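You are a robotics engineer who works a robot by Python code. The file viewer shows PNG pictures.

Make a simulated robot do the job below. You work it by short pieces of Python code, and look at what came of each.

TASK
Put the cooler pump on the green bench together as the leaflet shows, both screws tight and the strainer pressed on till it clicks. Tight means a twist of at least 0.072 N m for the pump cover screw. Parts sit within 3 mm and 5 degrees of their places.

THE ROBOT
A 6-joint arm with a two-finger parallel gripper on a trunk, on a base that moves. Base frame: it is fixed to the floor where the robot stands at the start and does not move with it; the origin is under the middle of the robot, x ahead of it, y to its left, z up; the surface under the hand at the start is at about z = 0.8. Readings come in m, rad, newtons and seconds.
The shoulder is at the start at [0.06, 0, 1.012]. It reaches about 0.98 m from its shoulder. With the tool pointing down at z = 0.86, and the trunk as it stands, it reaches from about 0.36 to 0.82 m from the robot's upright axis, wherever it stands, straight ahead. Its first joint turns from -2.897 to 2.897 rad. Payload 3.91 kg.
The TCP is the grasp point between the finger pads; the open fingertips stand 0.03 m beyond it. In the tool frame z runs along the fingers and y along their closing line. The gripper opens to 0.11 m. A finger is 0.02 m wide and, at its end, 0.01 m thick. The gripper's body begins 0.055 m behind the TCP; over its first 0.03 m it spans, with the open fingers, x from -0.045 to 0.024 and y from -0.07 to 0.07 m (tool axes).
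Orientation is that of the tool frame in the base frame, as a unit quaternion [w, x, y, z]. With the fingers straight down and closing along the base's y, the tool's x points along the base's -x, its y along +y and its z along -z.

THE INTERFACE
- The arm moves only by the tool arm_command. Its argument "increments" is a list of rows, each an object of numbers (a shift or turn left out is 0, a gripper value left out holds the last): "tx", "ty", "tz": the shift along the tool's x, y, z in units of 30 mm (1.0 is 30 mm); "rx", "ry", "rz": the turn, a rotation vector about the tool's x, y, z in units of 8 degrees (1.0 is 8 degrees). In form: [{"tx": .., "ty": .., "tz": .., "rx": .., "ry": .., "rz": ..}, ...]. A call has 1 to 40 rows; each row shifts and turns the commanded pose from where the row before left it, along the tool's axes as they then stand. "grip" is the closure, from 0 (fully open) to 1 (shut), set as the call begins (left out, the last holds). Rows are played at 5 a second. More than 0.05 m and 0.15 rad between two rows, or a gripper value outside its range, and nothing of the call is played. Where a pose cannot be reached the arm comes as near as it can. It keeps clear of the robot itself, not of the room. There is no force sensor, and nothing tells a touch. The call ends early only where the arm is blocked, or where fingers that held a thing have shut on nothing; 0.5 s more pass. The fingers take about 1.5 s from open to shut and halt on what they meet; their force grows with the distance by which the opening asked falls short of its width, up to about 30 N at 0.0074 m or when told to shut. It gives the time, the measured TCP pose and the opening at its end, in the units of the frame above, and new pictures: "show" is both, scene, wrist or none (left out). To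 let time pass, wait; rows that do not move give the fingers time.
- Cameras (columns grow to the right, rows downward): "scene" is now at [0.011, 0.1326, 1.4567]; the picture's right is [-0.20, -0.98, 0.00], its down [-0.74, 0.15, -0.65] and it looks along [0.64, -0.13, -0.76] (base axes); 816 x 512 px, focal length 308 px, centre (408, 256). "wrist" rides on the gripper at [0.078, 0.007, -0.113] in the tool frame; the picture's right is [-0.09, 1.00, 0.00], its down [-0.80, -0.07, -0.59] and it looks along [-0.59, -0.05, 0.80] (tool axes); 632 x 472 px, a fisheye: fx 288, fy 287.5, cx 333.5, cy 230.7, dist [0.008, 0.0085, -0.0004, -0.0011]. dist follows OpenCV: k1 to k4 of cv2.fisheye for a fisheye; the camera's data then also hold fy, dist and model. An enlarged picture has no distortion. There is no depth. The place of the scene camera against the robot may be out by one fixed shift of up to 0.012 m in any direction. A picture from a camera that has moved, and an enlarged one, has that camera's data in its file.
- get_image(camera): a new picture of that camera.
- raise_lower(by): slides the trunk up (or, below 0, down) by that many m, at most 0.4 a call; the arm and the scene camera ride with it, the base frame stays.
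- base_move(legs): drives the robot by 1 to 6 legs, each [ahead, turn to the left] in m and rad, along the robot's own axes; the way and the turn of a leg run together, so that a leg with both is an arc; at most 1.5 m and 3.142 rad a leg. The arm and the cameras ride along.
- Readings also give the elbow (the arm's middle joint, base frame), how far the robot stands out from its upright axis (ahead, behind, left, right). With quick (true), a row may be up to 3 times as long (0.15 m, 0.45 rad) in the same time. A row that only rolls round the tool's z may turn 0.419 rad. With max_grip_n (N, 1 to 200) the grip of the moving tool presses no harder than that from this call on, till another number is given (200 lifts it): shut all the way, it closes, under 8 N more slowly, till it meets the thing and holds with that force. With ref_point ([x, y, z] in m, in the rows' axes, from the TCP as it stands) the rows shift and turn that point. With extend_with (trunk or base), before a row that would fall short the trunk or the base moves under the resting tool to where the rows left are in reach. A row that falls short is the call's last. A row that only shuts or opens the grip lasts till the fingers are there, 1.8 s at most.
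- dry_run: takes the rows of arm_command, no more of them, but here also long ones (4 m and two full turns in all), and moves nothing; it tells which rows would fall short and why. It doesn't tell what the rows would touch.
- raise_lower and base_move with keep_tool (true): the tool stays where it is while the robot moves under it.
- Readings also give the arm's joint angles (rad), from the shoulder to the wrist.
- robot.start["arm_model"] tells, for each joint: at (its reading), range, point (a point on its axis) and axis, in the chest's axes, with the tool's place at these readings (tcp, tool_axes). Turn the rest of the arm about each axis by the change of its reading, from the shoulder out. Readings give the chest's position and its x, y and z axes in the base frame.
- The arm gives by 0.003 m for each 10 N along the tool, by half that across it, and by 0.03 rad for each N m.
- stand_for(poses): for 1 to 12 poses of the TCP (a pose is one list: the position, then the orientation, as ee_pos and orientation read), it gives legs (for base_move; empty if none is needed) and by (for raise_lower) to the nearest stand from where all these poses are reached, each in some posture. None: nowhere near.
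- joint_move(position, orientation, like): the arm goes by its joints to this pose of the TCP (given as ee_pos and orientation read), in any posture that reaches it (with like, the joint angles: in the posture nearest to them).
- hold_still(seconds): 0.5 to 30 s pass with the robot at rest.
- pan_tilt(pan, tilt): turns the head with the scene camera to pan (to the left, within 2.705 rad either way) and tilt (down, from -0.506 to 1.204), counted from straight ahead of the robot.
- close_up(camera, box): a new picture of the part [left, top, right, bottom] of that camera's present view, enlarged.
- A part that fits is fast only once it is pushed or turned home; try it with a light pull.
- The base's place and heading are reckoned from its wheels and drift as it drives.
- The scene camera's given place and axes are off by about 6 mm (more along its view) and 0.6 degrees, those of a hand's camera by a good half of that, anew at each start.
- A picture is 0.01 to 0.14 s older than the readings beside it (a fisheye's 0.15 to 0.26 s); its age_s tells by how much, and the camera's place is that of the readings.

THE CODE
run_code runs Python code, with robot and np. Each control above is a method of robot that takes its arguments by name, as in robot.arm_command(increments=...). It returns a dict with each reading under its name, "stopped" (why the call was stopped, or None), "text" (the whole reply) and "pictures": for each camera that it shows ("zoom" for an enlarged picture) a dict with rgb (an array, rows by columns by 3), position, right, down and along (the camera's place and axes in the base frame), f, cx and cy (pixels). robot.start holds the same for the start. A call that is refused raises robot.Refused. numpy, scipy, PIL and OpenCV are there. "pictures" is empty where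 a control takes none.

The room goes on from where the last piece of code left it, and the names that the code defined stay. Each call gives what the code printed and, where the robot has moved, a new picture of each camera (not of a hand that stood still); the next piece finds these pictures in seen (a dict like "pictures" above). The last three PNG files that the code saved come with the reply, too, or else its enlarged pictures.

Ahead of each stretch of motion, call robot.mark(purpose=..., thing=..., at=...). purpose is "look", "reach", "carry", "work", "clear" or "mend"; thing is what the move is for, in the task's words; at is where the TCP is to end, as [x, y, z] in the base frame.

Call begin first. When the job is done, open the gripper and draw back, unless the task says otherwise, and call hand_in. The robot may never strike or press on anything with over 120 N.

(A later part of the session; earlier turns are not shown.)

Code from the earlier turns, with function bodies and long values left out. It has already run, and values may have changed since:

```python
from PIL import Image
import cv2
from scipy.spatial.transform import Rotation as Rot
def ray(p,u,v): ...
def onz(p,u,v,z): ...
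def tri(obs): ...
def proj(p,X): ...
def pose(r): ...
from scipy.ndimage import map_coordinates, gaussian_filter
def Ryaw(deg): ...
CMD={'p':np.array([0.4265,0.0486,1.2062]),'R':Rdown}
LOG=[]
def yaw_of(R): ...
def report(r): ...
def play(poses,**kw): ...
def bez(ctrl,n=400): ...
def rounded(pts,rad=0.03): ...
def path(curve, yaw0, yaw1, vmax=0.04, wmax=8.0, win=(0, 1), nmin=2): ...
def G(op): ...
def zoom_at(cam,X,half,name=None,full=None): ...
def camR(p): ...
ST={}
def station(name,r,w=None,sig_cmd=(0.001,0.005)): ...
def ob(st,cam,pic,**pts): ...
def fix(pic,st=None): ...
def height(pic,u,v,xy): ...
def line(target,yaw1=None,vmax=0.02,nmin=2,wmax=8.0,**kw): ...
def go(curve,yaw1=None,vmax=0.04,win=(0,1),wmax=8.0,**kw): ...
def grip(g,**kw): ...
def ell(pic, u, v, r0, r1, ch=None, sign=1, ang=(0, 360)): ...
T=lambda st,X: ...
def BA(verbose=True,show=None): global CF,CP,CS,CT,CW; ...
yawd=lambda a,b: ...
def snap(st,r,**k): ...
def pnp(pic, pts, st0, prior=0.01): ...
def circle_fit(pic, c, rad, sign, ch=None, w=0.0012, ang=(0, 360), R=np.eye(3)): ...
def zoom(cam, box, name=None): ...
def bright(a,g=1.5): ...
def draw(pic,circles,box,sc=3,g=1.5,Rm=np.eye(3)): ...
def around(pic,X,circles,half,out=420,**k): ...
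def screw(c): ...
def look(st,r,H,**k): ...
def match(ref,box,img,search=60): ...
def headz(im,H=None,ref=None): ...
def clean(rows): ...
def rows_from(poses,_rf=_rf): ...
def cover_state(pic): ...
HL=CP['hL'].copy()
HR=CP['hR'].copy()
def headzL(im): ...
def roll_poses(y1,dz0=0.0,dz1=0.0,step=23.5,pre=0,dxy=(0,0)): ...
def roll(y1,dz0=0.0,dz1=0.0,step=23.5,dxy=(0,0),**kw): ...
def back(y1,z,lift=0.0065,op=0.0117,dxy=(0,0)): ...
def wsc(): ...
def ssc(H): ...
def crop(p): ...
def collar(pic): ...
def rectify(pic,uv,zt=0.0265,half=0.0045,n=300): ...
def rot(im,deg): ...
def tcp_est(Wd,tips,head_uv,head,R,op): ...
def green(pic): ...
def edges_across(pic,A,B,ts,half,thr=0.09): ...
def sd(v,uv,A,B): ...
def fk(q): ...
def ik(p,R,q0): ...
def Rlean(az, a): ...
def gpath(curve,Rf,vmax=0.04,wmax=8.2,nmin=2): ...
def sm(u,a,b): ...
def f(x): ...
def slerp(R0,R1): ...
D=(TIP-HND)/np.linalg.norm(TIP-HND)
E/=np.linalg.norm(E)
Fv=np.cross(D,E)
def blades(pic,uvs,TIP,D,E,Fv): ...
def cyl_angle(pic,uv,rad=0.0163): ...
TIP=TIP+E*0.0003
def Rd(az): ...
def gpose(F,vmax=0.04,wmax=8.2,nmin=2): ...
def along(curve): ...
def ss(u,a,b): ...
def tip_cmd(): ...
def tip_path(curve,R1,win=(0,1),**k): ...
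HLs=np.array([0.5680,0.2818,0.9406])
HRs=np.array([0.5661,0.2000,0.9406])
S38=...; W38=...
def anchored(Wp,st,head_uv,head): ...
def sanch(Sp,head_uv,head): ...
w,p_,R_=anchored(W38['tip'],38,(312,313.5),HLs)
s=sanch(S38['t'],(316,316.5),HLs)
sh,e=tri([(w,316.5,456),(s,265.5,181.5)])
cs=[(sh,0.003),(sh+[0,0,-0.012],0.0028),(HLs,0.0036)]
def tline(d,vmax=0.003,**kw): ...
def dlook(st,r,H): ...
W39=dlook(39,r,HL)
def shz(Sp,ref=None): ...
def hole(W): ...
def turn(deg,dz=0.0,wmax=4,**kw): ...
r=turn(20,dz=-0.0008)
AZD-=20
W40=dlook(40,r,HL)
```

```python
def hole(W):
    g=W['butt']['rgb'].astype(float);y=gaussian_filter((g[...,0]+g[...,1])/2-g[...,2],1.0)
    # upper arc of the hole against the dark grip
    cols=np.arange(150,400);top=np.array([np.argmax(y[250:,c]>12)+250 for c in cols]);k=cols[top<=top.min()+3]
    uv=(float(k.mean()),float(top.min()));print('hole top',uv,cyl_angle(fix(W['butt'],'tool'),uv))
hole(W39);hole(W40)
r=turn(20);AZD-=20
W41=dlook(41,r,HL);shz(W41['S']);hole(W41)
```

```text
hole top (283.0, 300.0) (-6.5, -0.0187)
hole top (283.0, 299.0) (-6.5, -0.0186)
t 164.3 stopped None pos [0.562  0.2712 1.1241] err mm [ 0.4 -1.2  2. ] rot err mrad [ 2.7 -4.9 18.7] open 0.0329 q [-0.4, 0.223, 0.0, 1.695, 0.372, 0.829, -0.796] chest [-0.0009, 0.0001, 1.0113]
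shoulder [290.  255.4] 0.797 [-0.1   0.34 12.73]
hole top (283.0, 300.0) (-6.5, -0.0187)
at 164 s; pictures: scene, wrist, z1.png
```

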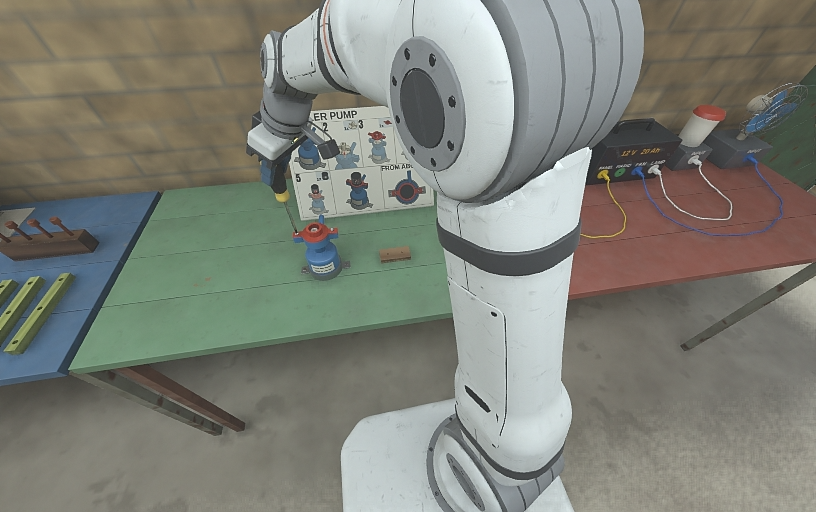

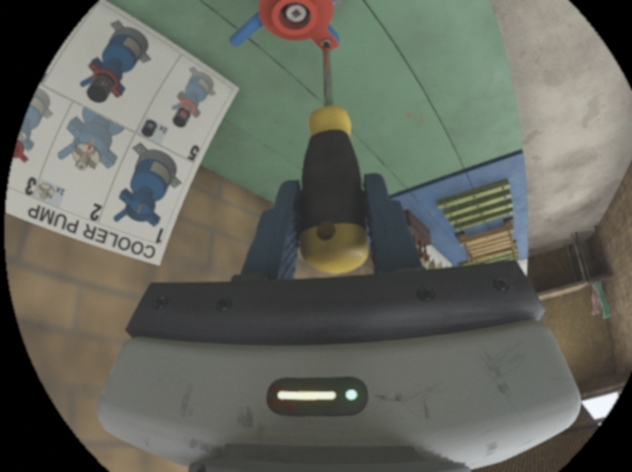

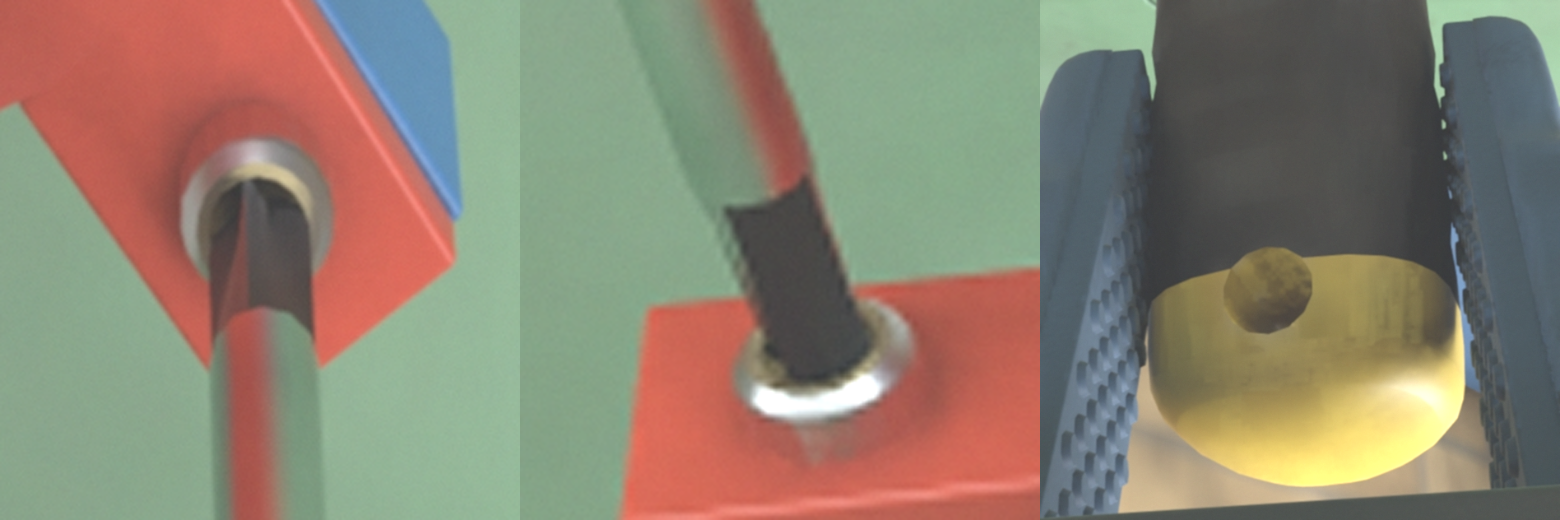

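```python
for L in LOG[-9:]:
    rr=L['r'];q=np.array(rr['joint angles']);qi,e=ik(L['p'],L['R'],q);p,R=pose(rr)
    print(rr['time_s'],((q-qi)*1000).round(1),'tool-axes rot err',((L['R'].inv()*R).as_rotvec()*1000).round(1),'fk',((fk(q)[1]*L['R'].inv()).as_rotvec()*1000).round(1))
for st in (38,39,40,41): print(st,((ST[st]['R']*ST[st]['cR'].inv()).as_rotvec()*1000).round(1))
z=zoom('wrist',[312,30,342,60]);s=zoom_at('scene',HLs,8)
Image.fromarray(bright(z['rgb'],1.7)).save('z2.png')
Image.fromarray(np.hstack([cv2.resize(bright(W['tip']['rgb'][310:430,255:375],2.0),None,fx=4,fy=4,interpolation=cv2.INTER_CUBIC) for W in (W39,W40,W41)])).save('z3.png')
```

```text
145.2 [-0.2 -2.   0.   2.1  1.9 -5.6  0.7] tool-axes rot err [ 0.4 -6.3  1.4] fk [ 3.5 -4.6 -1.6]
146.2 [-0.2  0.   0.   2.7  1.9 -6.3  0.7] tool-axes rot err [ 0.4 -6.3  1.4] fk [ 2.8 -2.7 -1.5]
150.7 [-0.4 -1.5  0.   1.4  0.1 -2.9 -5.2] tool-axes rot err [ 4.9 -1.8 -4.6] fk [-1.8  2.5  5.5]
152.3 [ 1.1 -4.   0.   9.4  1.  -6.1  0.2] tool-axes rot err [ 2.5 -1.9 -5.1] fk [-0.6  3.2  3.4]
154.0 [ 1.1 -4.   0.  14.4 -4.  -6.1  5.2] tool-axes rot err [ 0.9  5.2 -2.5] fk [-3.6 -1.2  2.4]
158.9 [-1.4  1.5  0.   0.  -5.   0.   0.9] tool-axes rot err [-0.8  3.  -3.7] fk [-5.1  0.3  1.8]
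160.4 [ 0.5  1.9  0.  -5.6  0.8  3.7 -1.3] tool-axes rot err [-0.4 -0.1 -2.5] fk [ 1.4 -0.7  2.2]
162.3 [  3.3  -2.5   0.   -0.7   6.4   2.3 -13.7] tool-axes rot err [ 0.1 -5.5 -9.3] fk [ 4.8 -5.3  7.7]
164.3 [  5.2   0.9   0.   -5.5  11.7   9.4 -28.8] tool-axes rot err [ -6.7  -5.1 -17.6] fk [ 1.8 -2.9 19.2]
38 [-4.3 -0.   3.6]
39 [-2.4  0.5  4.1]
40 [ 3.7 -3.6 10.4]
41 [ 1.8  1.2 20.8]
at 164 s; pictures: z2.png, z3.png
```

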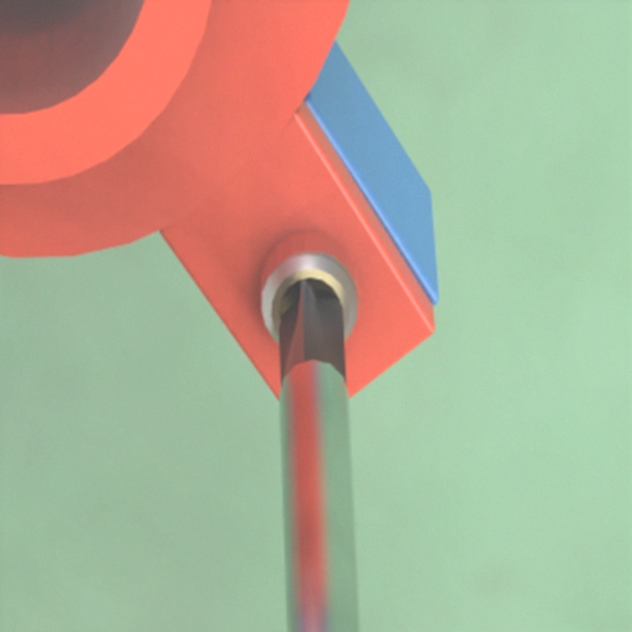

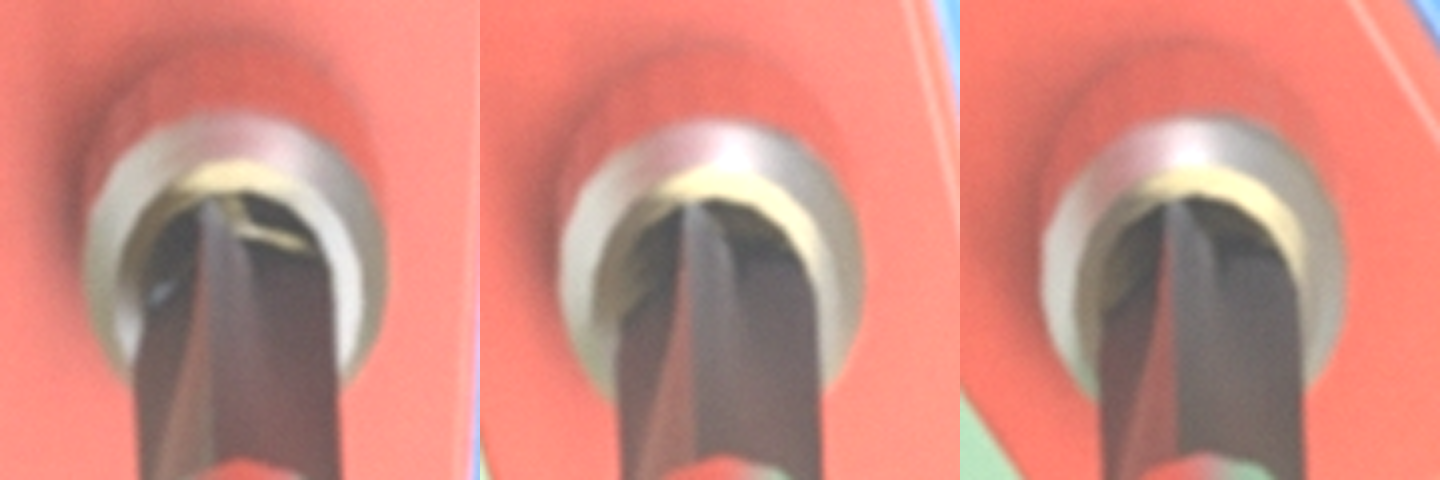

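```python
def jerr(rr):
    q=np.array(rr['joint angles']);qi,e=ik(CMD['p'],CMD['R'],q);print('dq',((q-qi)*1000).round(1),'fk rot',((fk(q)[1]*CMD['R'].inv()).as_rotvec()*1000).round(1))
r=robot.hold_still(seconds=1.0);report(r);jerr(r)
W42=dlook(42,r,HL);shz(W42['S']);hole(W42)
```

```text
t 165.3 stopped None pos [0.5619 0.2712 1.1241] err mm [ 0.3 -1.2  2. ] rot err mrad [ 1.4 -4.5 13. ] open 0.0329 q [-0.401, 0.223, 0.0, 1.695, 0.37, 0.827, -0.789] chest [-0.001, 0.0001, 1.0113]
dq [  4.2   0.9   0.   -5.5   9.7   7.4 -21.8] fk rot [ 2.4 -2.7 14.1]
shoulder [290.1 255.4] 0.796 [-0.09  0.32 12.72]
hole top (283.0, 299.0) (-6.5, -0.0186)
at 165 s; pictures: scene, wrist, z1.png
```

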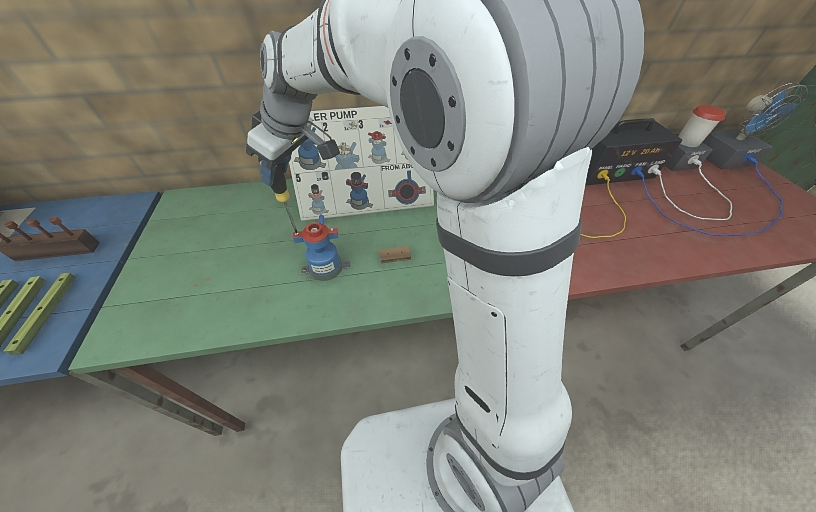

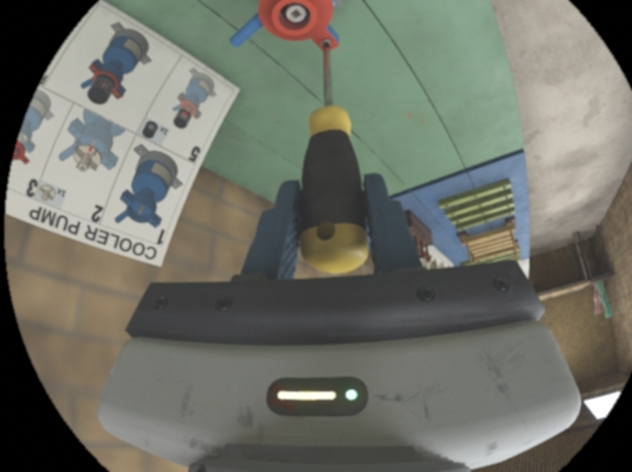

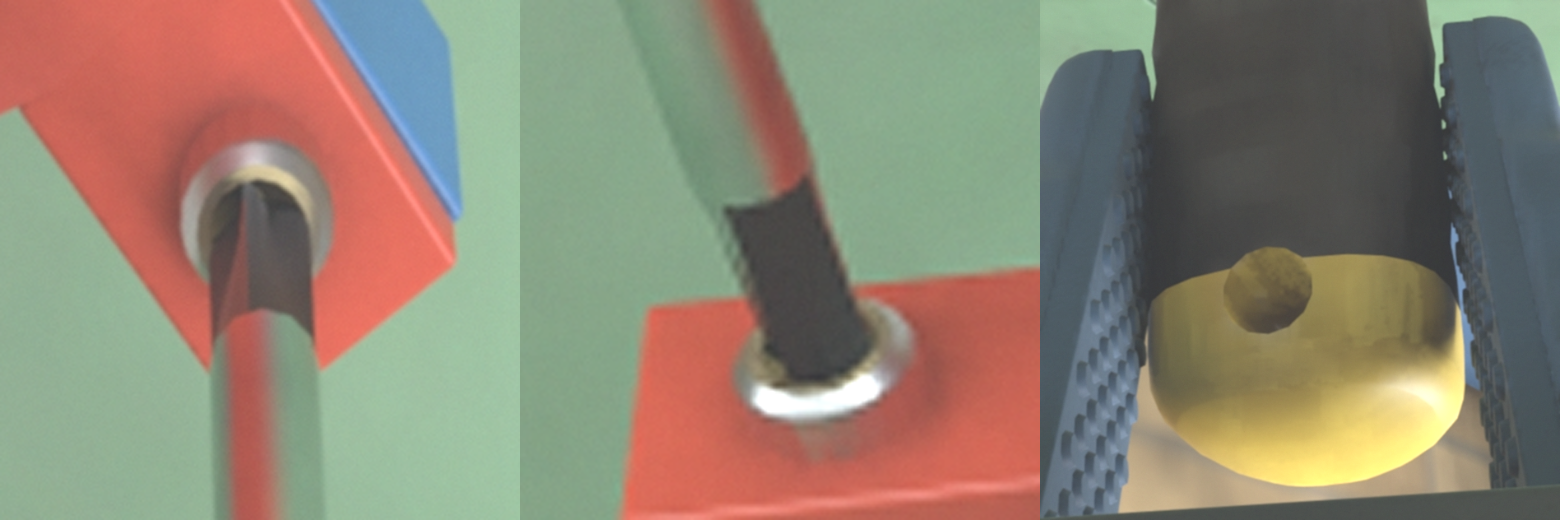

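```python
t0=tip_cmd();t1=HRs+[-0.0001,-0.0001,0.012]
cv=np.vstack([t0[None],bez([t0+[0,0,0.012],t0+[0,0,0.038],t1+[0,0,0.024],t1])])
c=along(cv);az0=AZD
def F(u):
    az=az0+1.2*min(1,u/0.02)+(-104.5-az0-1.2)*ss(u,0.1,0.9);R=Rd(az);return c(u)-R.apply(TIP),R
PP=gpose(F,vmax=0.014,wmax=6)
print(np.array([a+b.apply(TIP) for a,b in PP]))
d=robot.dry_run(increments=rows_from(PP))['text'];print(d)
if 'every row' in d:
    robot.mark(purpose='carry',thing='screwdriver',at=PP[-1][0].round(4).tolist())
    r=play(PP);AZD=-104.5;jerr(r)
    W43=dlook(43,r,HR)
    Image.fromarray(W43['tip']['rgb']).save('z1.png');Image.fromarray(W43['S']['rgb']).save('z2.png')
    W43['L']=zoom_at('wrist',HLs,16,'z3.png');W43['SL']=ssc(HL)
```

```text
[[0.5679 0.2817 0.9376]
 [0.5679 0.2817 0.9454]
 [0.5678 0.2776 0.9568]
 [0.5676 0.2667 0.9636]
 [0.5673 0.2544 0.9672]
 [0.567  0.2417 0.9688]
 [0.5667 0.2288 0.9687]
 [0.5664 0.216  0.9666]
 [0.5661 0.2047 0.9615]
 [0.566  0.2002 0.9552]
 [0.566  0.1999 0.9526]]
every row is in reach
t 167.7 stopped None pos [0.5641 0.1887 1.1391] err mm [ 1.  -0.4 -0.1] rot err mrad [ 1.  -1.5 -4.2] open 0.0329 q [-0.192, 0.216, 0.0, 1.663, 0.51, 1.084, -1.325] chest [-0.0006, 0.0001, 1.0113]
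dq [ 2.4 -0.6  0.   2.3  0.7 -3.1 -0.3] fk rot [ 0.4 -1.1 -3.8]
at 168 s; pictures: scene, wrist, z1.png, z2.png, z3.png
```

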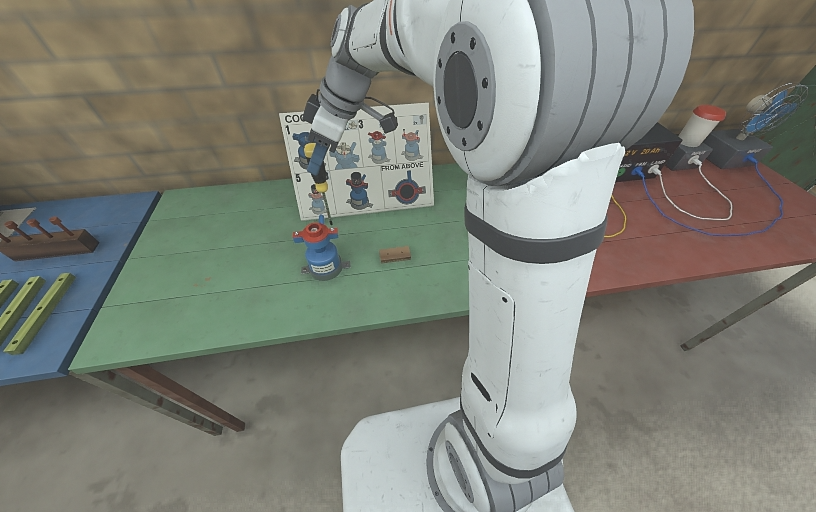

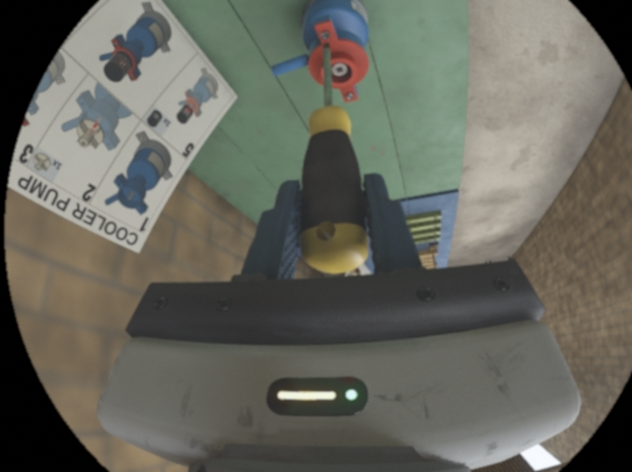

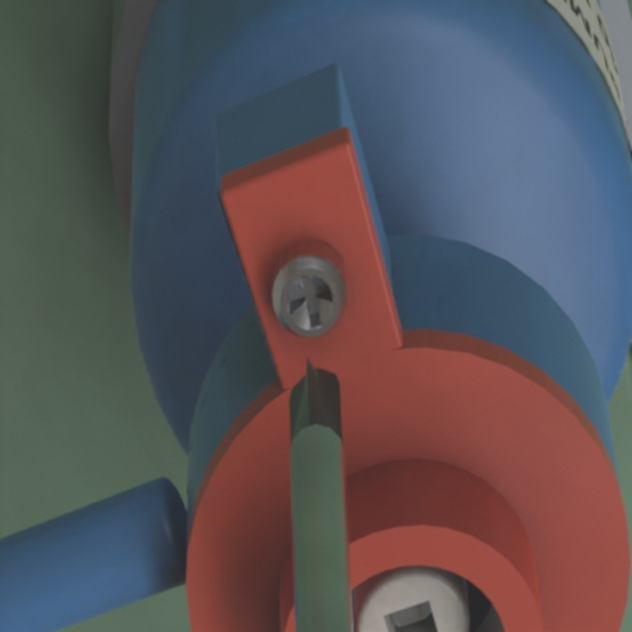

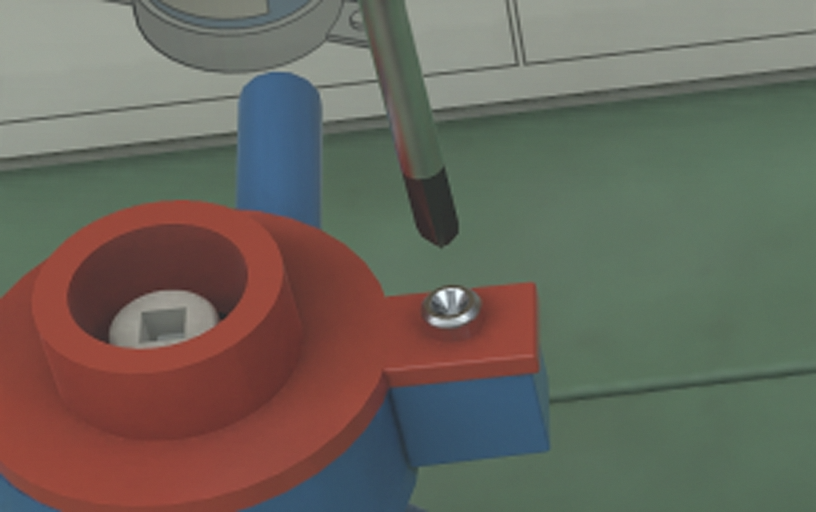

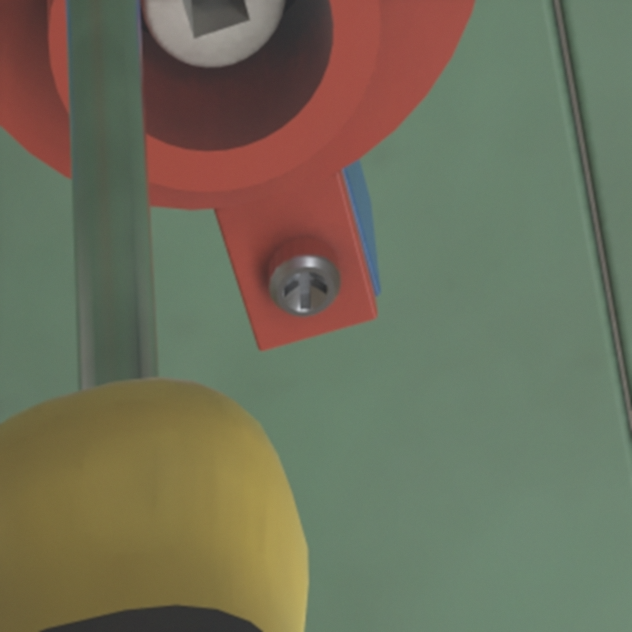

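```python
w,p_,R_=anchored(W43['tip'],43,(309.5,303.5),HRs);s=sanch(W43['S'],(451.5,302),HRs)
sh,e=tri([(w,317,456),(s,422.5,164)]);dd=sh-HRs;print('shoulder',dd*1000,e)
print('tip z',(onz(s,441,245,height(s,441,245,sh))-HRs)*1000)
def shzR(Sp):
    d,q=match(W43['S']['rgb'],(395,150,455,195),Sp['rgb'],100);uv=np.array([422.5,164])+d;s=sanch(Sp,(451.5,302),HRs);z=height(s,*uv,HRs);print('shoulder',uv.round(1),q,((onz(s,*uv,z)-HRs)*1000).round(2));return z-HRs[2]
if np.abs(dd[:2]).max()<0.002:
    mv=np.array([-dd[0]*0.8,-dd[1]*0.8,-(dd[2]-0.0127)-0.002])
    robot.mark(purpose='work',thing='first pump cover screw',at=(CMD['p']+mv).round(4).tolist())
    t0=tip_cmd();r=play(tip_path(rounded([t0,t0+[mv[0],mv[1],-0.005],t0+mv],0.002),CMD['R'],vmax=0.004));jerr(r)
    W44=dlook(44,r,HR);zz=shzR(W44['S']);Image.open('z1.png').save('z2.png')
    if zz<0.0135:
        r=turn(25,dz=-0.0005);AZD-=25;jerr(r)
        W45=dlook(45,r,HR);shzR(W45['S']);hole(W45)
```

```text
shoulder [-0.2636 -0.1937 28.7086] [0.0009 0.0009]
tip z [-0.2138 -0.5752 11.8318]
t 169.7 stopped None pos [0.5627 0.1893 1.1248] err mm [-0.6  0.1  3.6] rot err mrad [ 2.2 -3.  -4.5] open 0.0329 q [-0.192, 0.225, 0.0, 1.695, 0.524, 1.047, -1.349] chest [-0.001, -0.0013, 1.0132]
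dq [ 2.6 -2.4  0.  -1.   2.2  0.   1.4] fk rot [ 2.9 -2.2 -4.6]
shoulder [434.2 237.9] 0.951 [-0.02  0.15 13.23]
t 171.8 stopped None pos [0.5573 0.1907 1.1243] err mm [-1.7 -0.7  3.6] rot err mrad [ 4.1 -9.5 16.2] open 0.0329 q [-0.255, 0.138, 0.0, 1.81, 0.407, 0.813, -0.867] chest [-0.0012, -0.0014, 1.0131]
dq [  5.1  -2.9   0.   -0.4  14.1   3.2 -26.7] fk rot [ 5.  -6.8 14.2]
shoulder [432.4 238.4] 0.802 [-0.05  0.41 13.2 ]
hole top (283.0, 299.0) (-6.5, -0.0186)
at 172 s; pictures: scene, wrist, z2.png, z1.png
```

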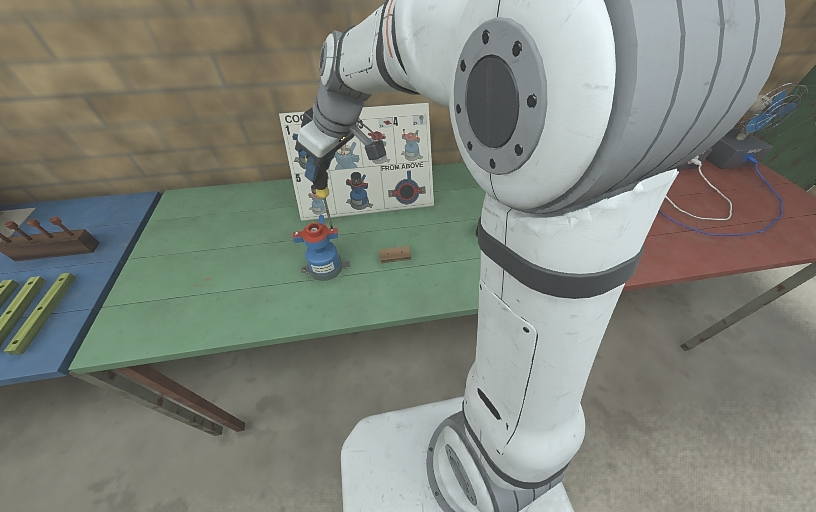

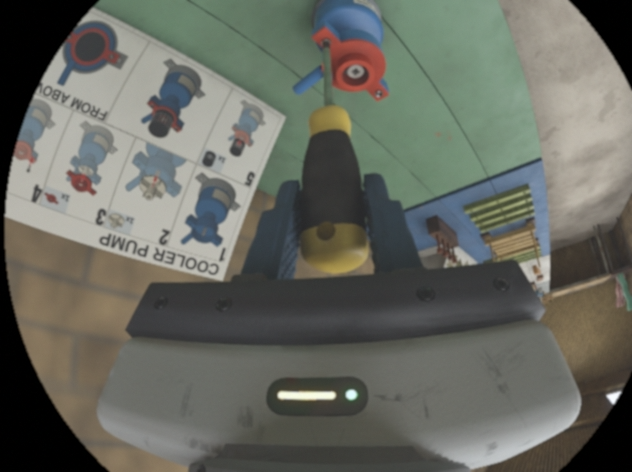

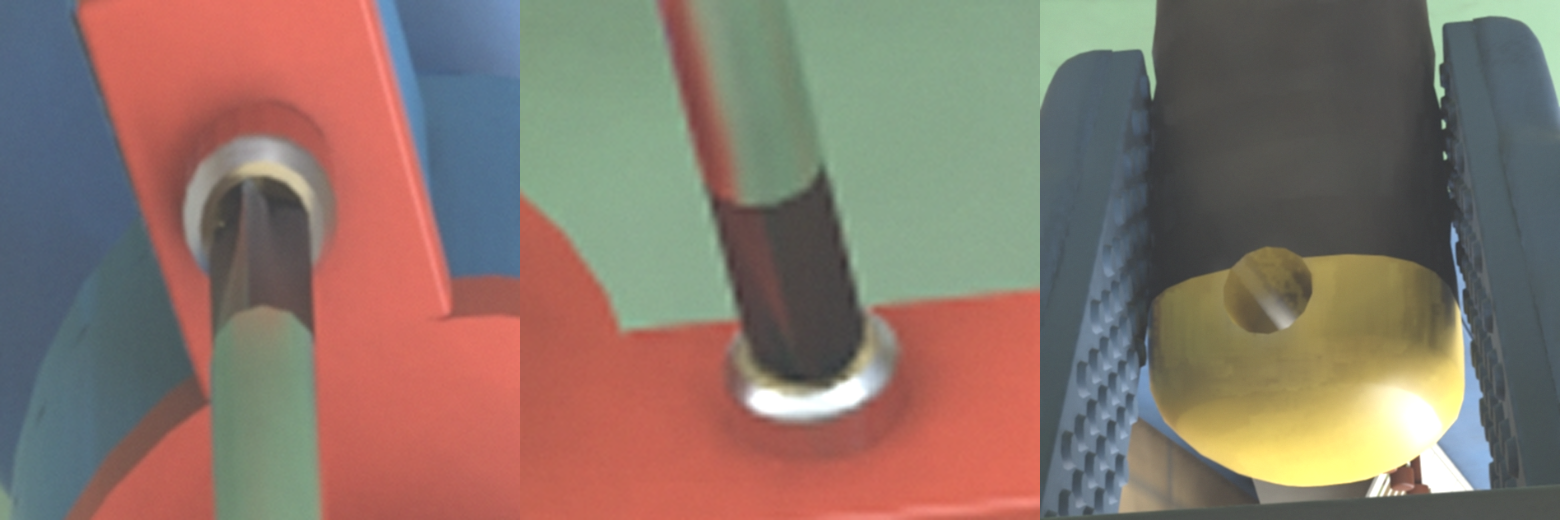

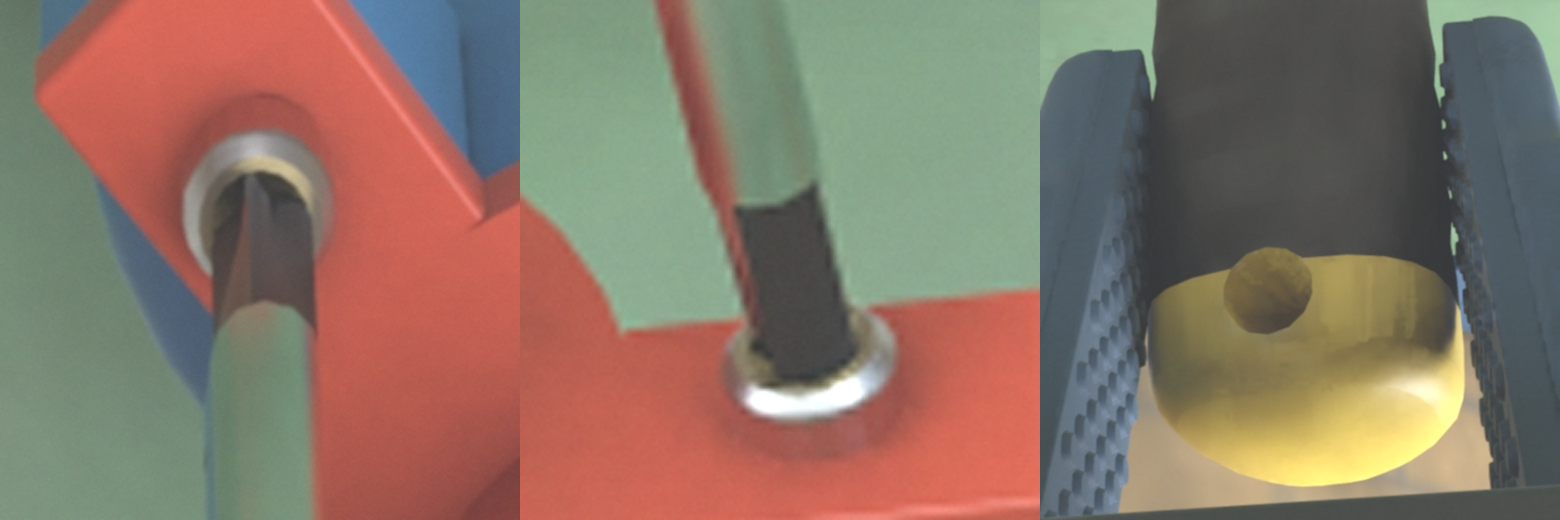

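```python
def step(deg,n=1,dz=0.0,**kw):
    t0=tip_cmd();R0=CMD['R'];PP=[]
    for i in range(1,n+1):
        R=Rot.from_euler('z',-deg*i/n,degrees=True)*R0;PP.append((t0+[0,0,dz]-R.apply(TIP),R))
    return play(PP,**kw)
r=step(8);AZD-=8;jerr(r)
r=robot.hold_still(seconds=1.0);report(r);jerr(r)
W46=dlook(46,r,HR);shzR(W46['S']);hole(W46)
```

```text
t 172.4 stopped None pos [0.5581 0.1913 1.124 ] err mm [ 0.2 -1.2  3.3] rot err mrad [ 1.8 -2.  10.8] open 0.033 q [-0.284, 0.12, 0.0, 1.829, 0.319, 0.757, -0.653] chest [-0.0008, -0.0015, 1.0131]
dq [  5.5  -2.3   0.   -4.6  10.4   5.7 -19.9] fk rot [ 3.2 -5.   9.7]
t 173.4 stopped None pos [0.558  0.1918 1.124 ] err mm [ 0.1 -0.7  3.3] rot err mrad [ 1.4 -3.7  5.8] open 0.033 q [-0.288, 0.12, 0.0, 1.829, 0.312, 0.756, -0.642] chest [-0.001, -0.0013, 1.0131]
dq [ 1.5 -2.3  0.  -4.6  3.4  4.7 -8.9] fk rot [ 1.  -4.2  6.3]
shoulder [432.8 237.5] 0.745 [-0.04  0.34 13.35]
hole top (282.5, 300.0) (-6.7, -0.0187)
at 173 s; pictures: scene, wrist, z1.png
```

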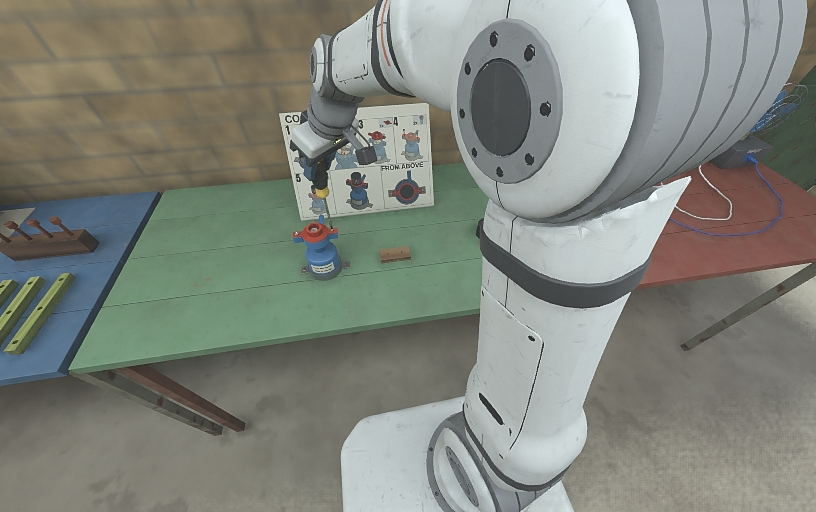

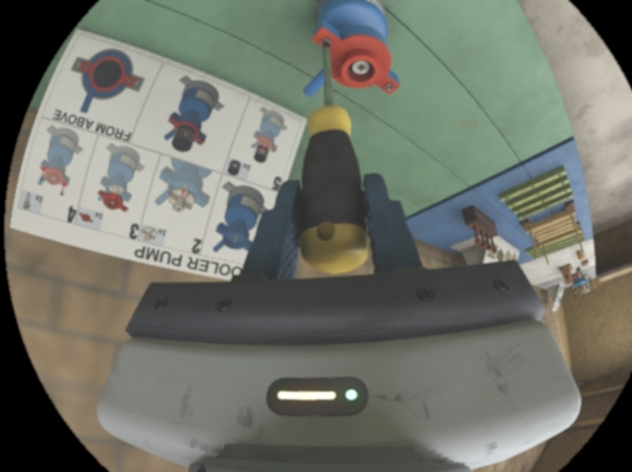

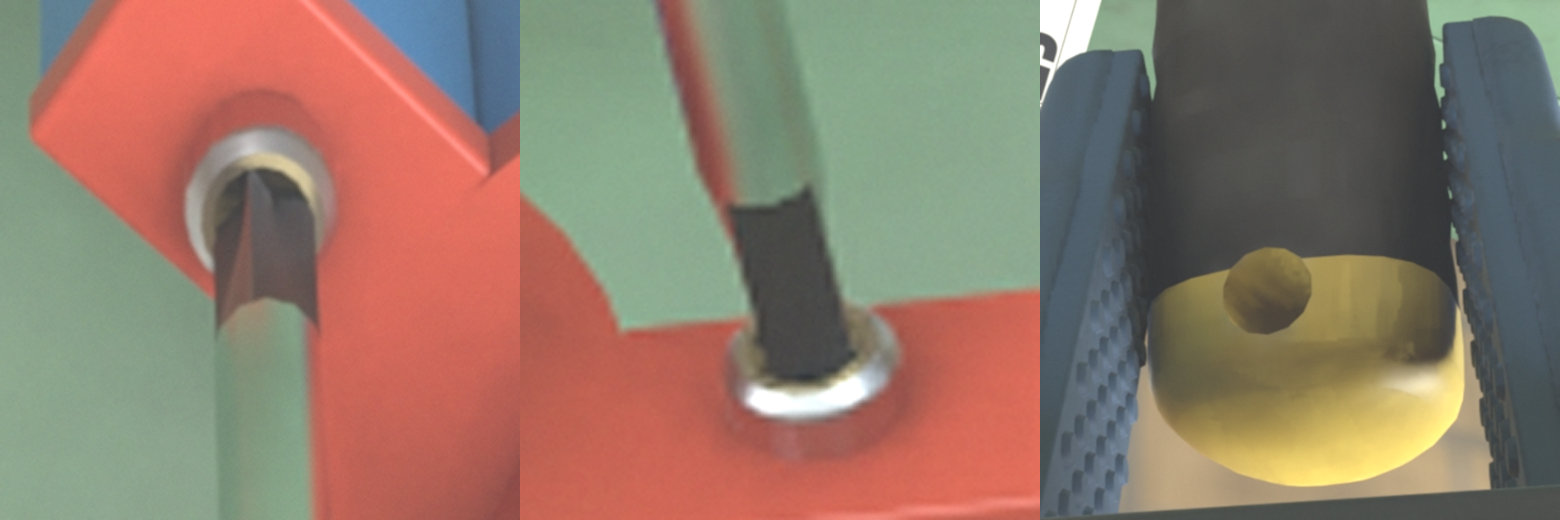

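```python
def step_poses(deg,n):
    t0=tip_cmd();R0=CMD['R']
    return [(t0-R.apply(TIP),R) for R in [Rot.from_euler('z',-deg*i/n,degrees=True)*R0 for i in range(1,n+1)]]
print(robot.dry_run(increments=rows_from(step_poses(136,17)))['text'])
r=step(24,4);AZD-=24;jerr(r)
r=robot.hold_still(seconds=0.6);report(r);jerr(r)
W47=dlook(47,r,HR);shzR(W47['S']);hole(W47)
```

```text
every row is in reach
t 174.6 stopped None pos [0.5537 0.1974 1.125 ] err mm [-1.9  0.9  4.3] rot err mrad [-9.  -9.5 22.3] open 0.033 q [-0.393, 0.099, 0.0, 1.855, -0.056, 0.682, 0.079] chest [-0.0009, -0.0013, 1.0131]
dq [ -1.5  -3.2   0.   -3.3   0.4  -0.4 -23.5] fk rot [-7.8 -9.8 21.9]
t 175.2 stopped None pos [0.5537 0.1973 1.125 ] err mm [-1.9  0.8  4.3] rot err mrad [ -5.4 -10.3  16.7] open 0.033 q [-0.393, 0.098, 0.0, 1.857, -0.059, 0.682, 0.086] chest [-0.0009, -0.0013, 1.0131]
dq [ -1.5  -4.2   0.   -1.3  -2.6  -0.4 -16.5] fk rot [-7.5 -8.8 16.9]
shoulder [433.2 238.5] 0.886 [-0.04  0.31 13.14]
hole top (280.5, 301.0) (-7.2, -0.0188)
at 175 s; pictures: scene, wrist, z1.png
```

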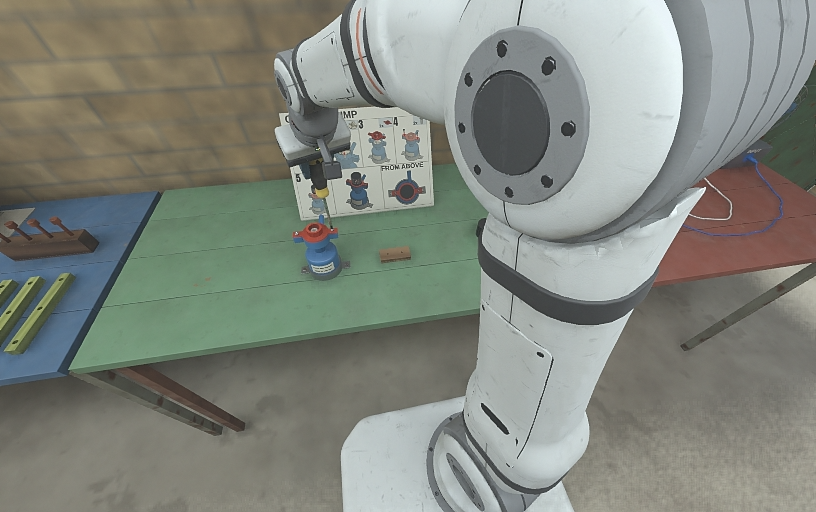

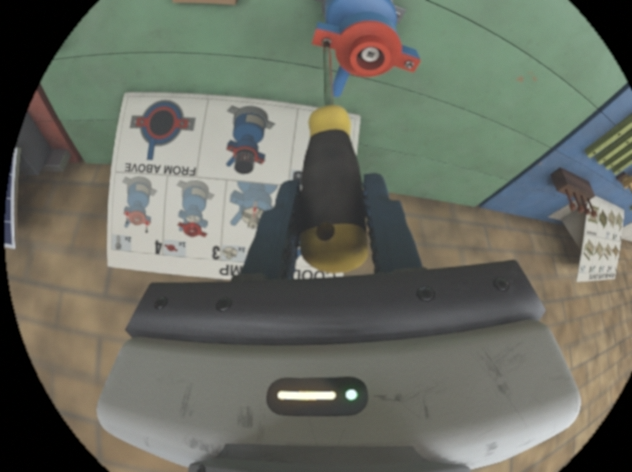

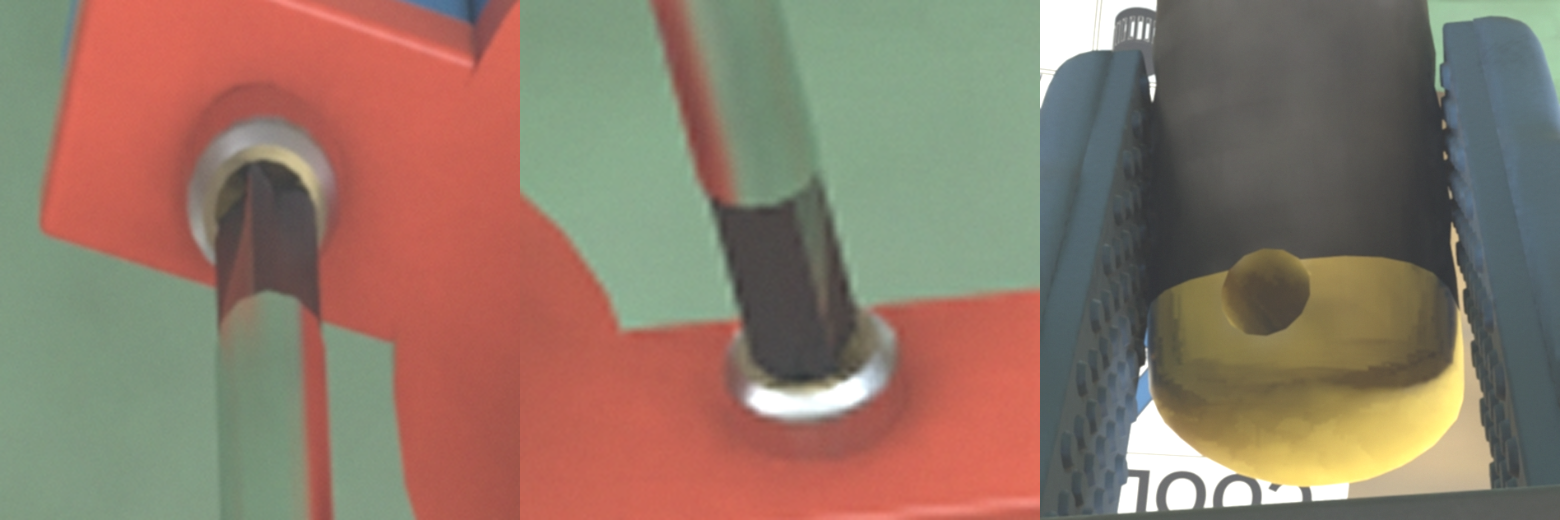

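```python
r=step(16,3);AZD-=16;jerr(r)
r=robot.hold_still(seconds=0.8);report(r);jerr(r)
W48=dlook(48,r,HR);shzR(W48['S']);hole(W48)
```

```text
t 176.4 stopped None pos [0.5556 0.1985 1.1247] err mm [ 0.6 -1.1  4. ] rot err mrad [-1.9 -4.8 17. ] open 0.0336 q [-0.457, 0.117, 0.0, 1.834, -0.288, 0.742, 0.564] chest [-0.0009, -0.0013, 1.0131]
dq [  1.8  -3.2   0.   -2.2   5.7  -1.8 -22.7] fk rot [-2.8 -4.4 16.4]
t 177.2 stopped None pos [0.5556 0.1985 1.1247] err mm [ 0.6 -1.1  4. ] rot err mrad [-3.9 -4.9 16.5] open 0.0332 q [-0.457, 0.117, 0.0, 1.834, -0.288, 0.742, 0.565] chest [-0.0009, -0.0013, 1.0131]
dq [  1.8  -3.2   0.   -2.2   5.7  -1.8 -21.7] fk rot [-2.4 -4.4 15.5]
shoulder [433.5 238. ] 0.94 [-0.03  0.25 13.22]
hole top (332.34, 312.0) (7.2, -0.0201)
at 177 s; pictures: scene, wrist, z1.png
```

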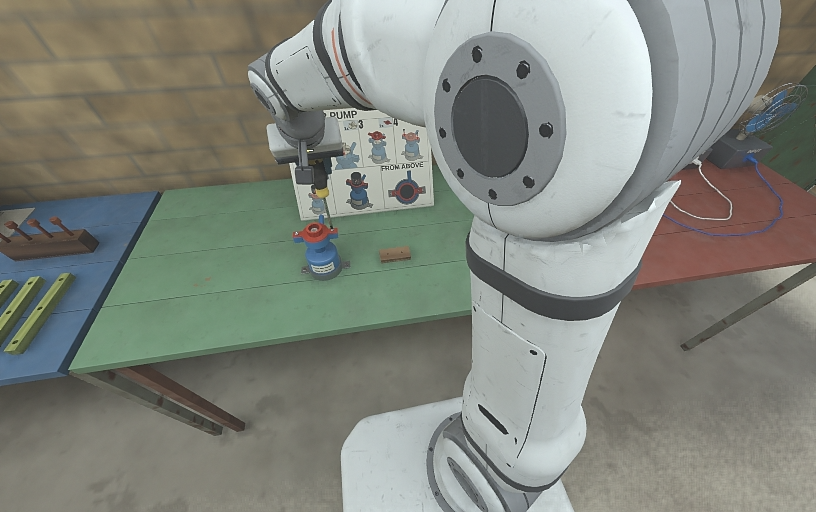

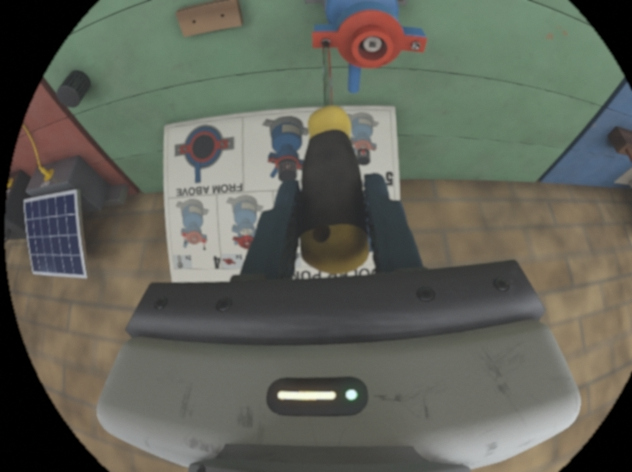

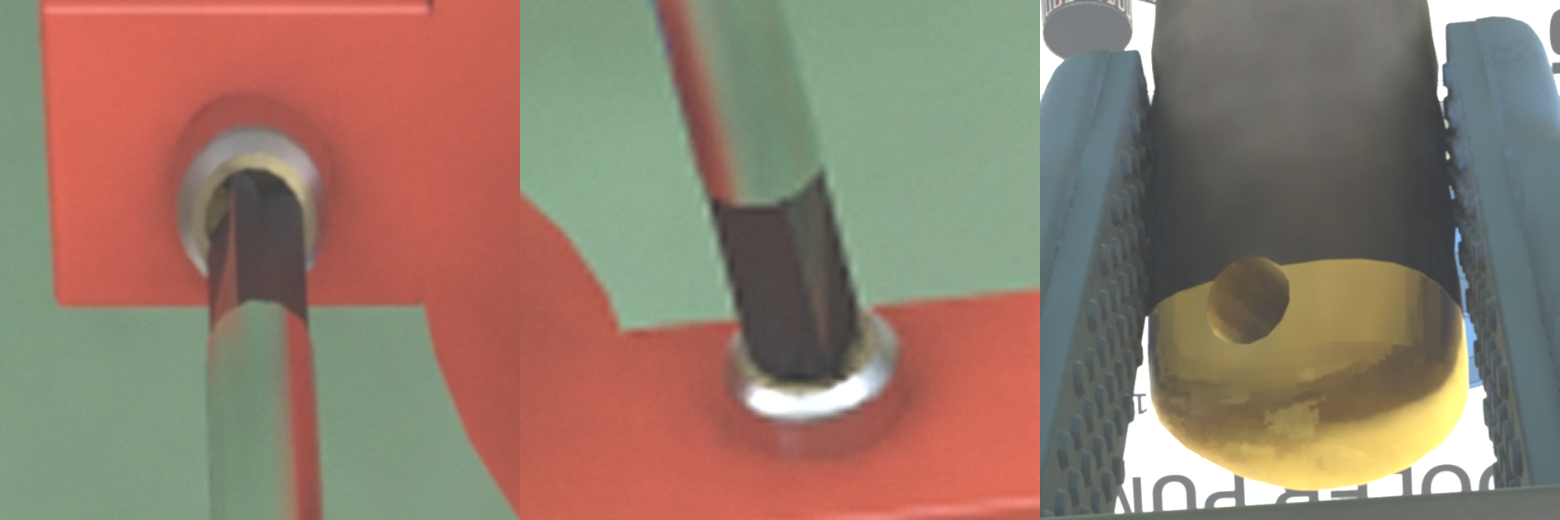

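```python
def wrect(pic,st,uv,head,half=0.0045,n=420):
    w,p_,R_=anchored(pic,st,uv,head);g=np.linspace(-half,half,n);Y,X=np.meshgrid(-g,-g)
    m=proj(w,head+np.stack([X.ravel(),Y.ravel(),0*X.ravel()],1)).astype(np.float32)
    return cv2.remap(bright(pic['rgb'],1.8),m[:,0].reshape(n,n),m[:,1].reshape(n,n),cv2.INTER_CUBIC)
t0=tip_cmd();t1=HLs+[-0.0001,-0.0001,0.011]
cv=np.vstack([t0[None],bez([t0+[0,0,0.013],t0+[0,0,0.040],t1+[0,0,0.025],t1])])
c=along(cv);az0=AZD
def F(u):
    az=az0+1.5*min(1,u/0.02)+(-125-az0-1.5)*ss(u,0.1,0.92);R=Rd(az);return c(u)-R.apply(TIP),R
PP=gpose(F,vmax=0.014,wmax=7)
print(np.array([a+b.apply(TIP) for a,b in PP]))
d=robot.dry_run(increments=rows_from(PP))['text'];print(d)
if 'every row' in d:
    robot.mark(purpose='carry',thing='screwdriver',at=PP[-1][0].round(4).tolist())
    r=play(PP);AZD=-125;jerr(r)
    W49=dlook(49,r,HL)
    Image.fromarray(W49['tip']['rgb']).save('z2.png');Image.fromarray(W49['S']['rgb']).save('z3.png')
```

```text
[[0.5662 0.2001 0.936 ]
 [0.5662 0.2001 0.9435]
 [0.5663 0.203  0.9553]
 [0.5665 0.213  0.9628]
 [0.5667 0.2217 0.966 ]
 [0.5668 0.2298 0.9677]
 [0.567  0.2377 0.9687]
 [0.5672 0.2458 0.9689]
 [0.5673 0.2548 0.9684]
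 [0.5676 0.2663 0.9661]
 [0.5678 0.2774 0.9604]
 [0.5679 0.2814 0.9541]
 [0.5679 0.2817 0.9516]]
every row is in reach
t 180.1 stopped None pos [0.5628 0.2725 1.1367] err mm [ 1.4 -0.  -1.5] rot err mrad [-4.  -1.3 -0.1] open 0.0332 q [-0.408, 0.213, 0.0, 1.67, 0.335, 0.85, -0.724] chest [0.0005, -0.0006, 1.0115]
dq [ 0.5  2.5  0.  -1.6 -2.8 -1.  -0.4] fk rot [-2.7 -1.3  0.4]
at 180 s; pictures: scene, wrist, z1.png, z2.png, z3.png
```

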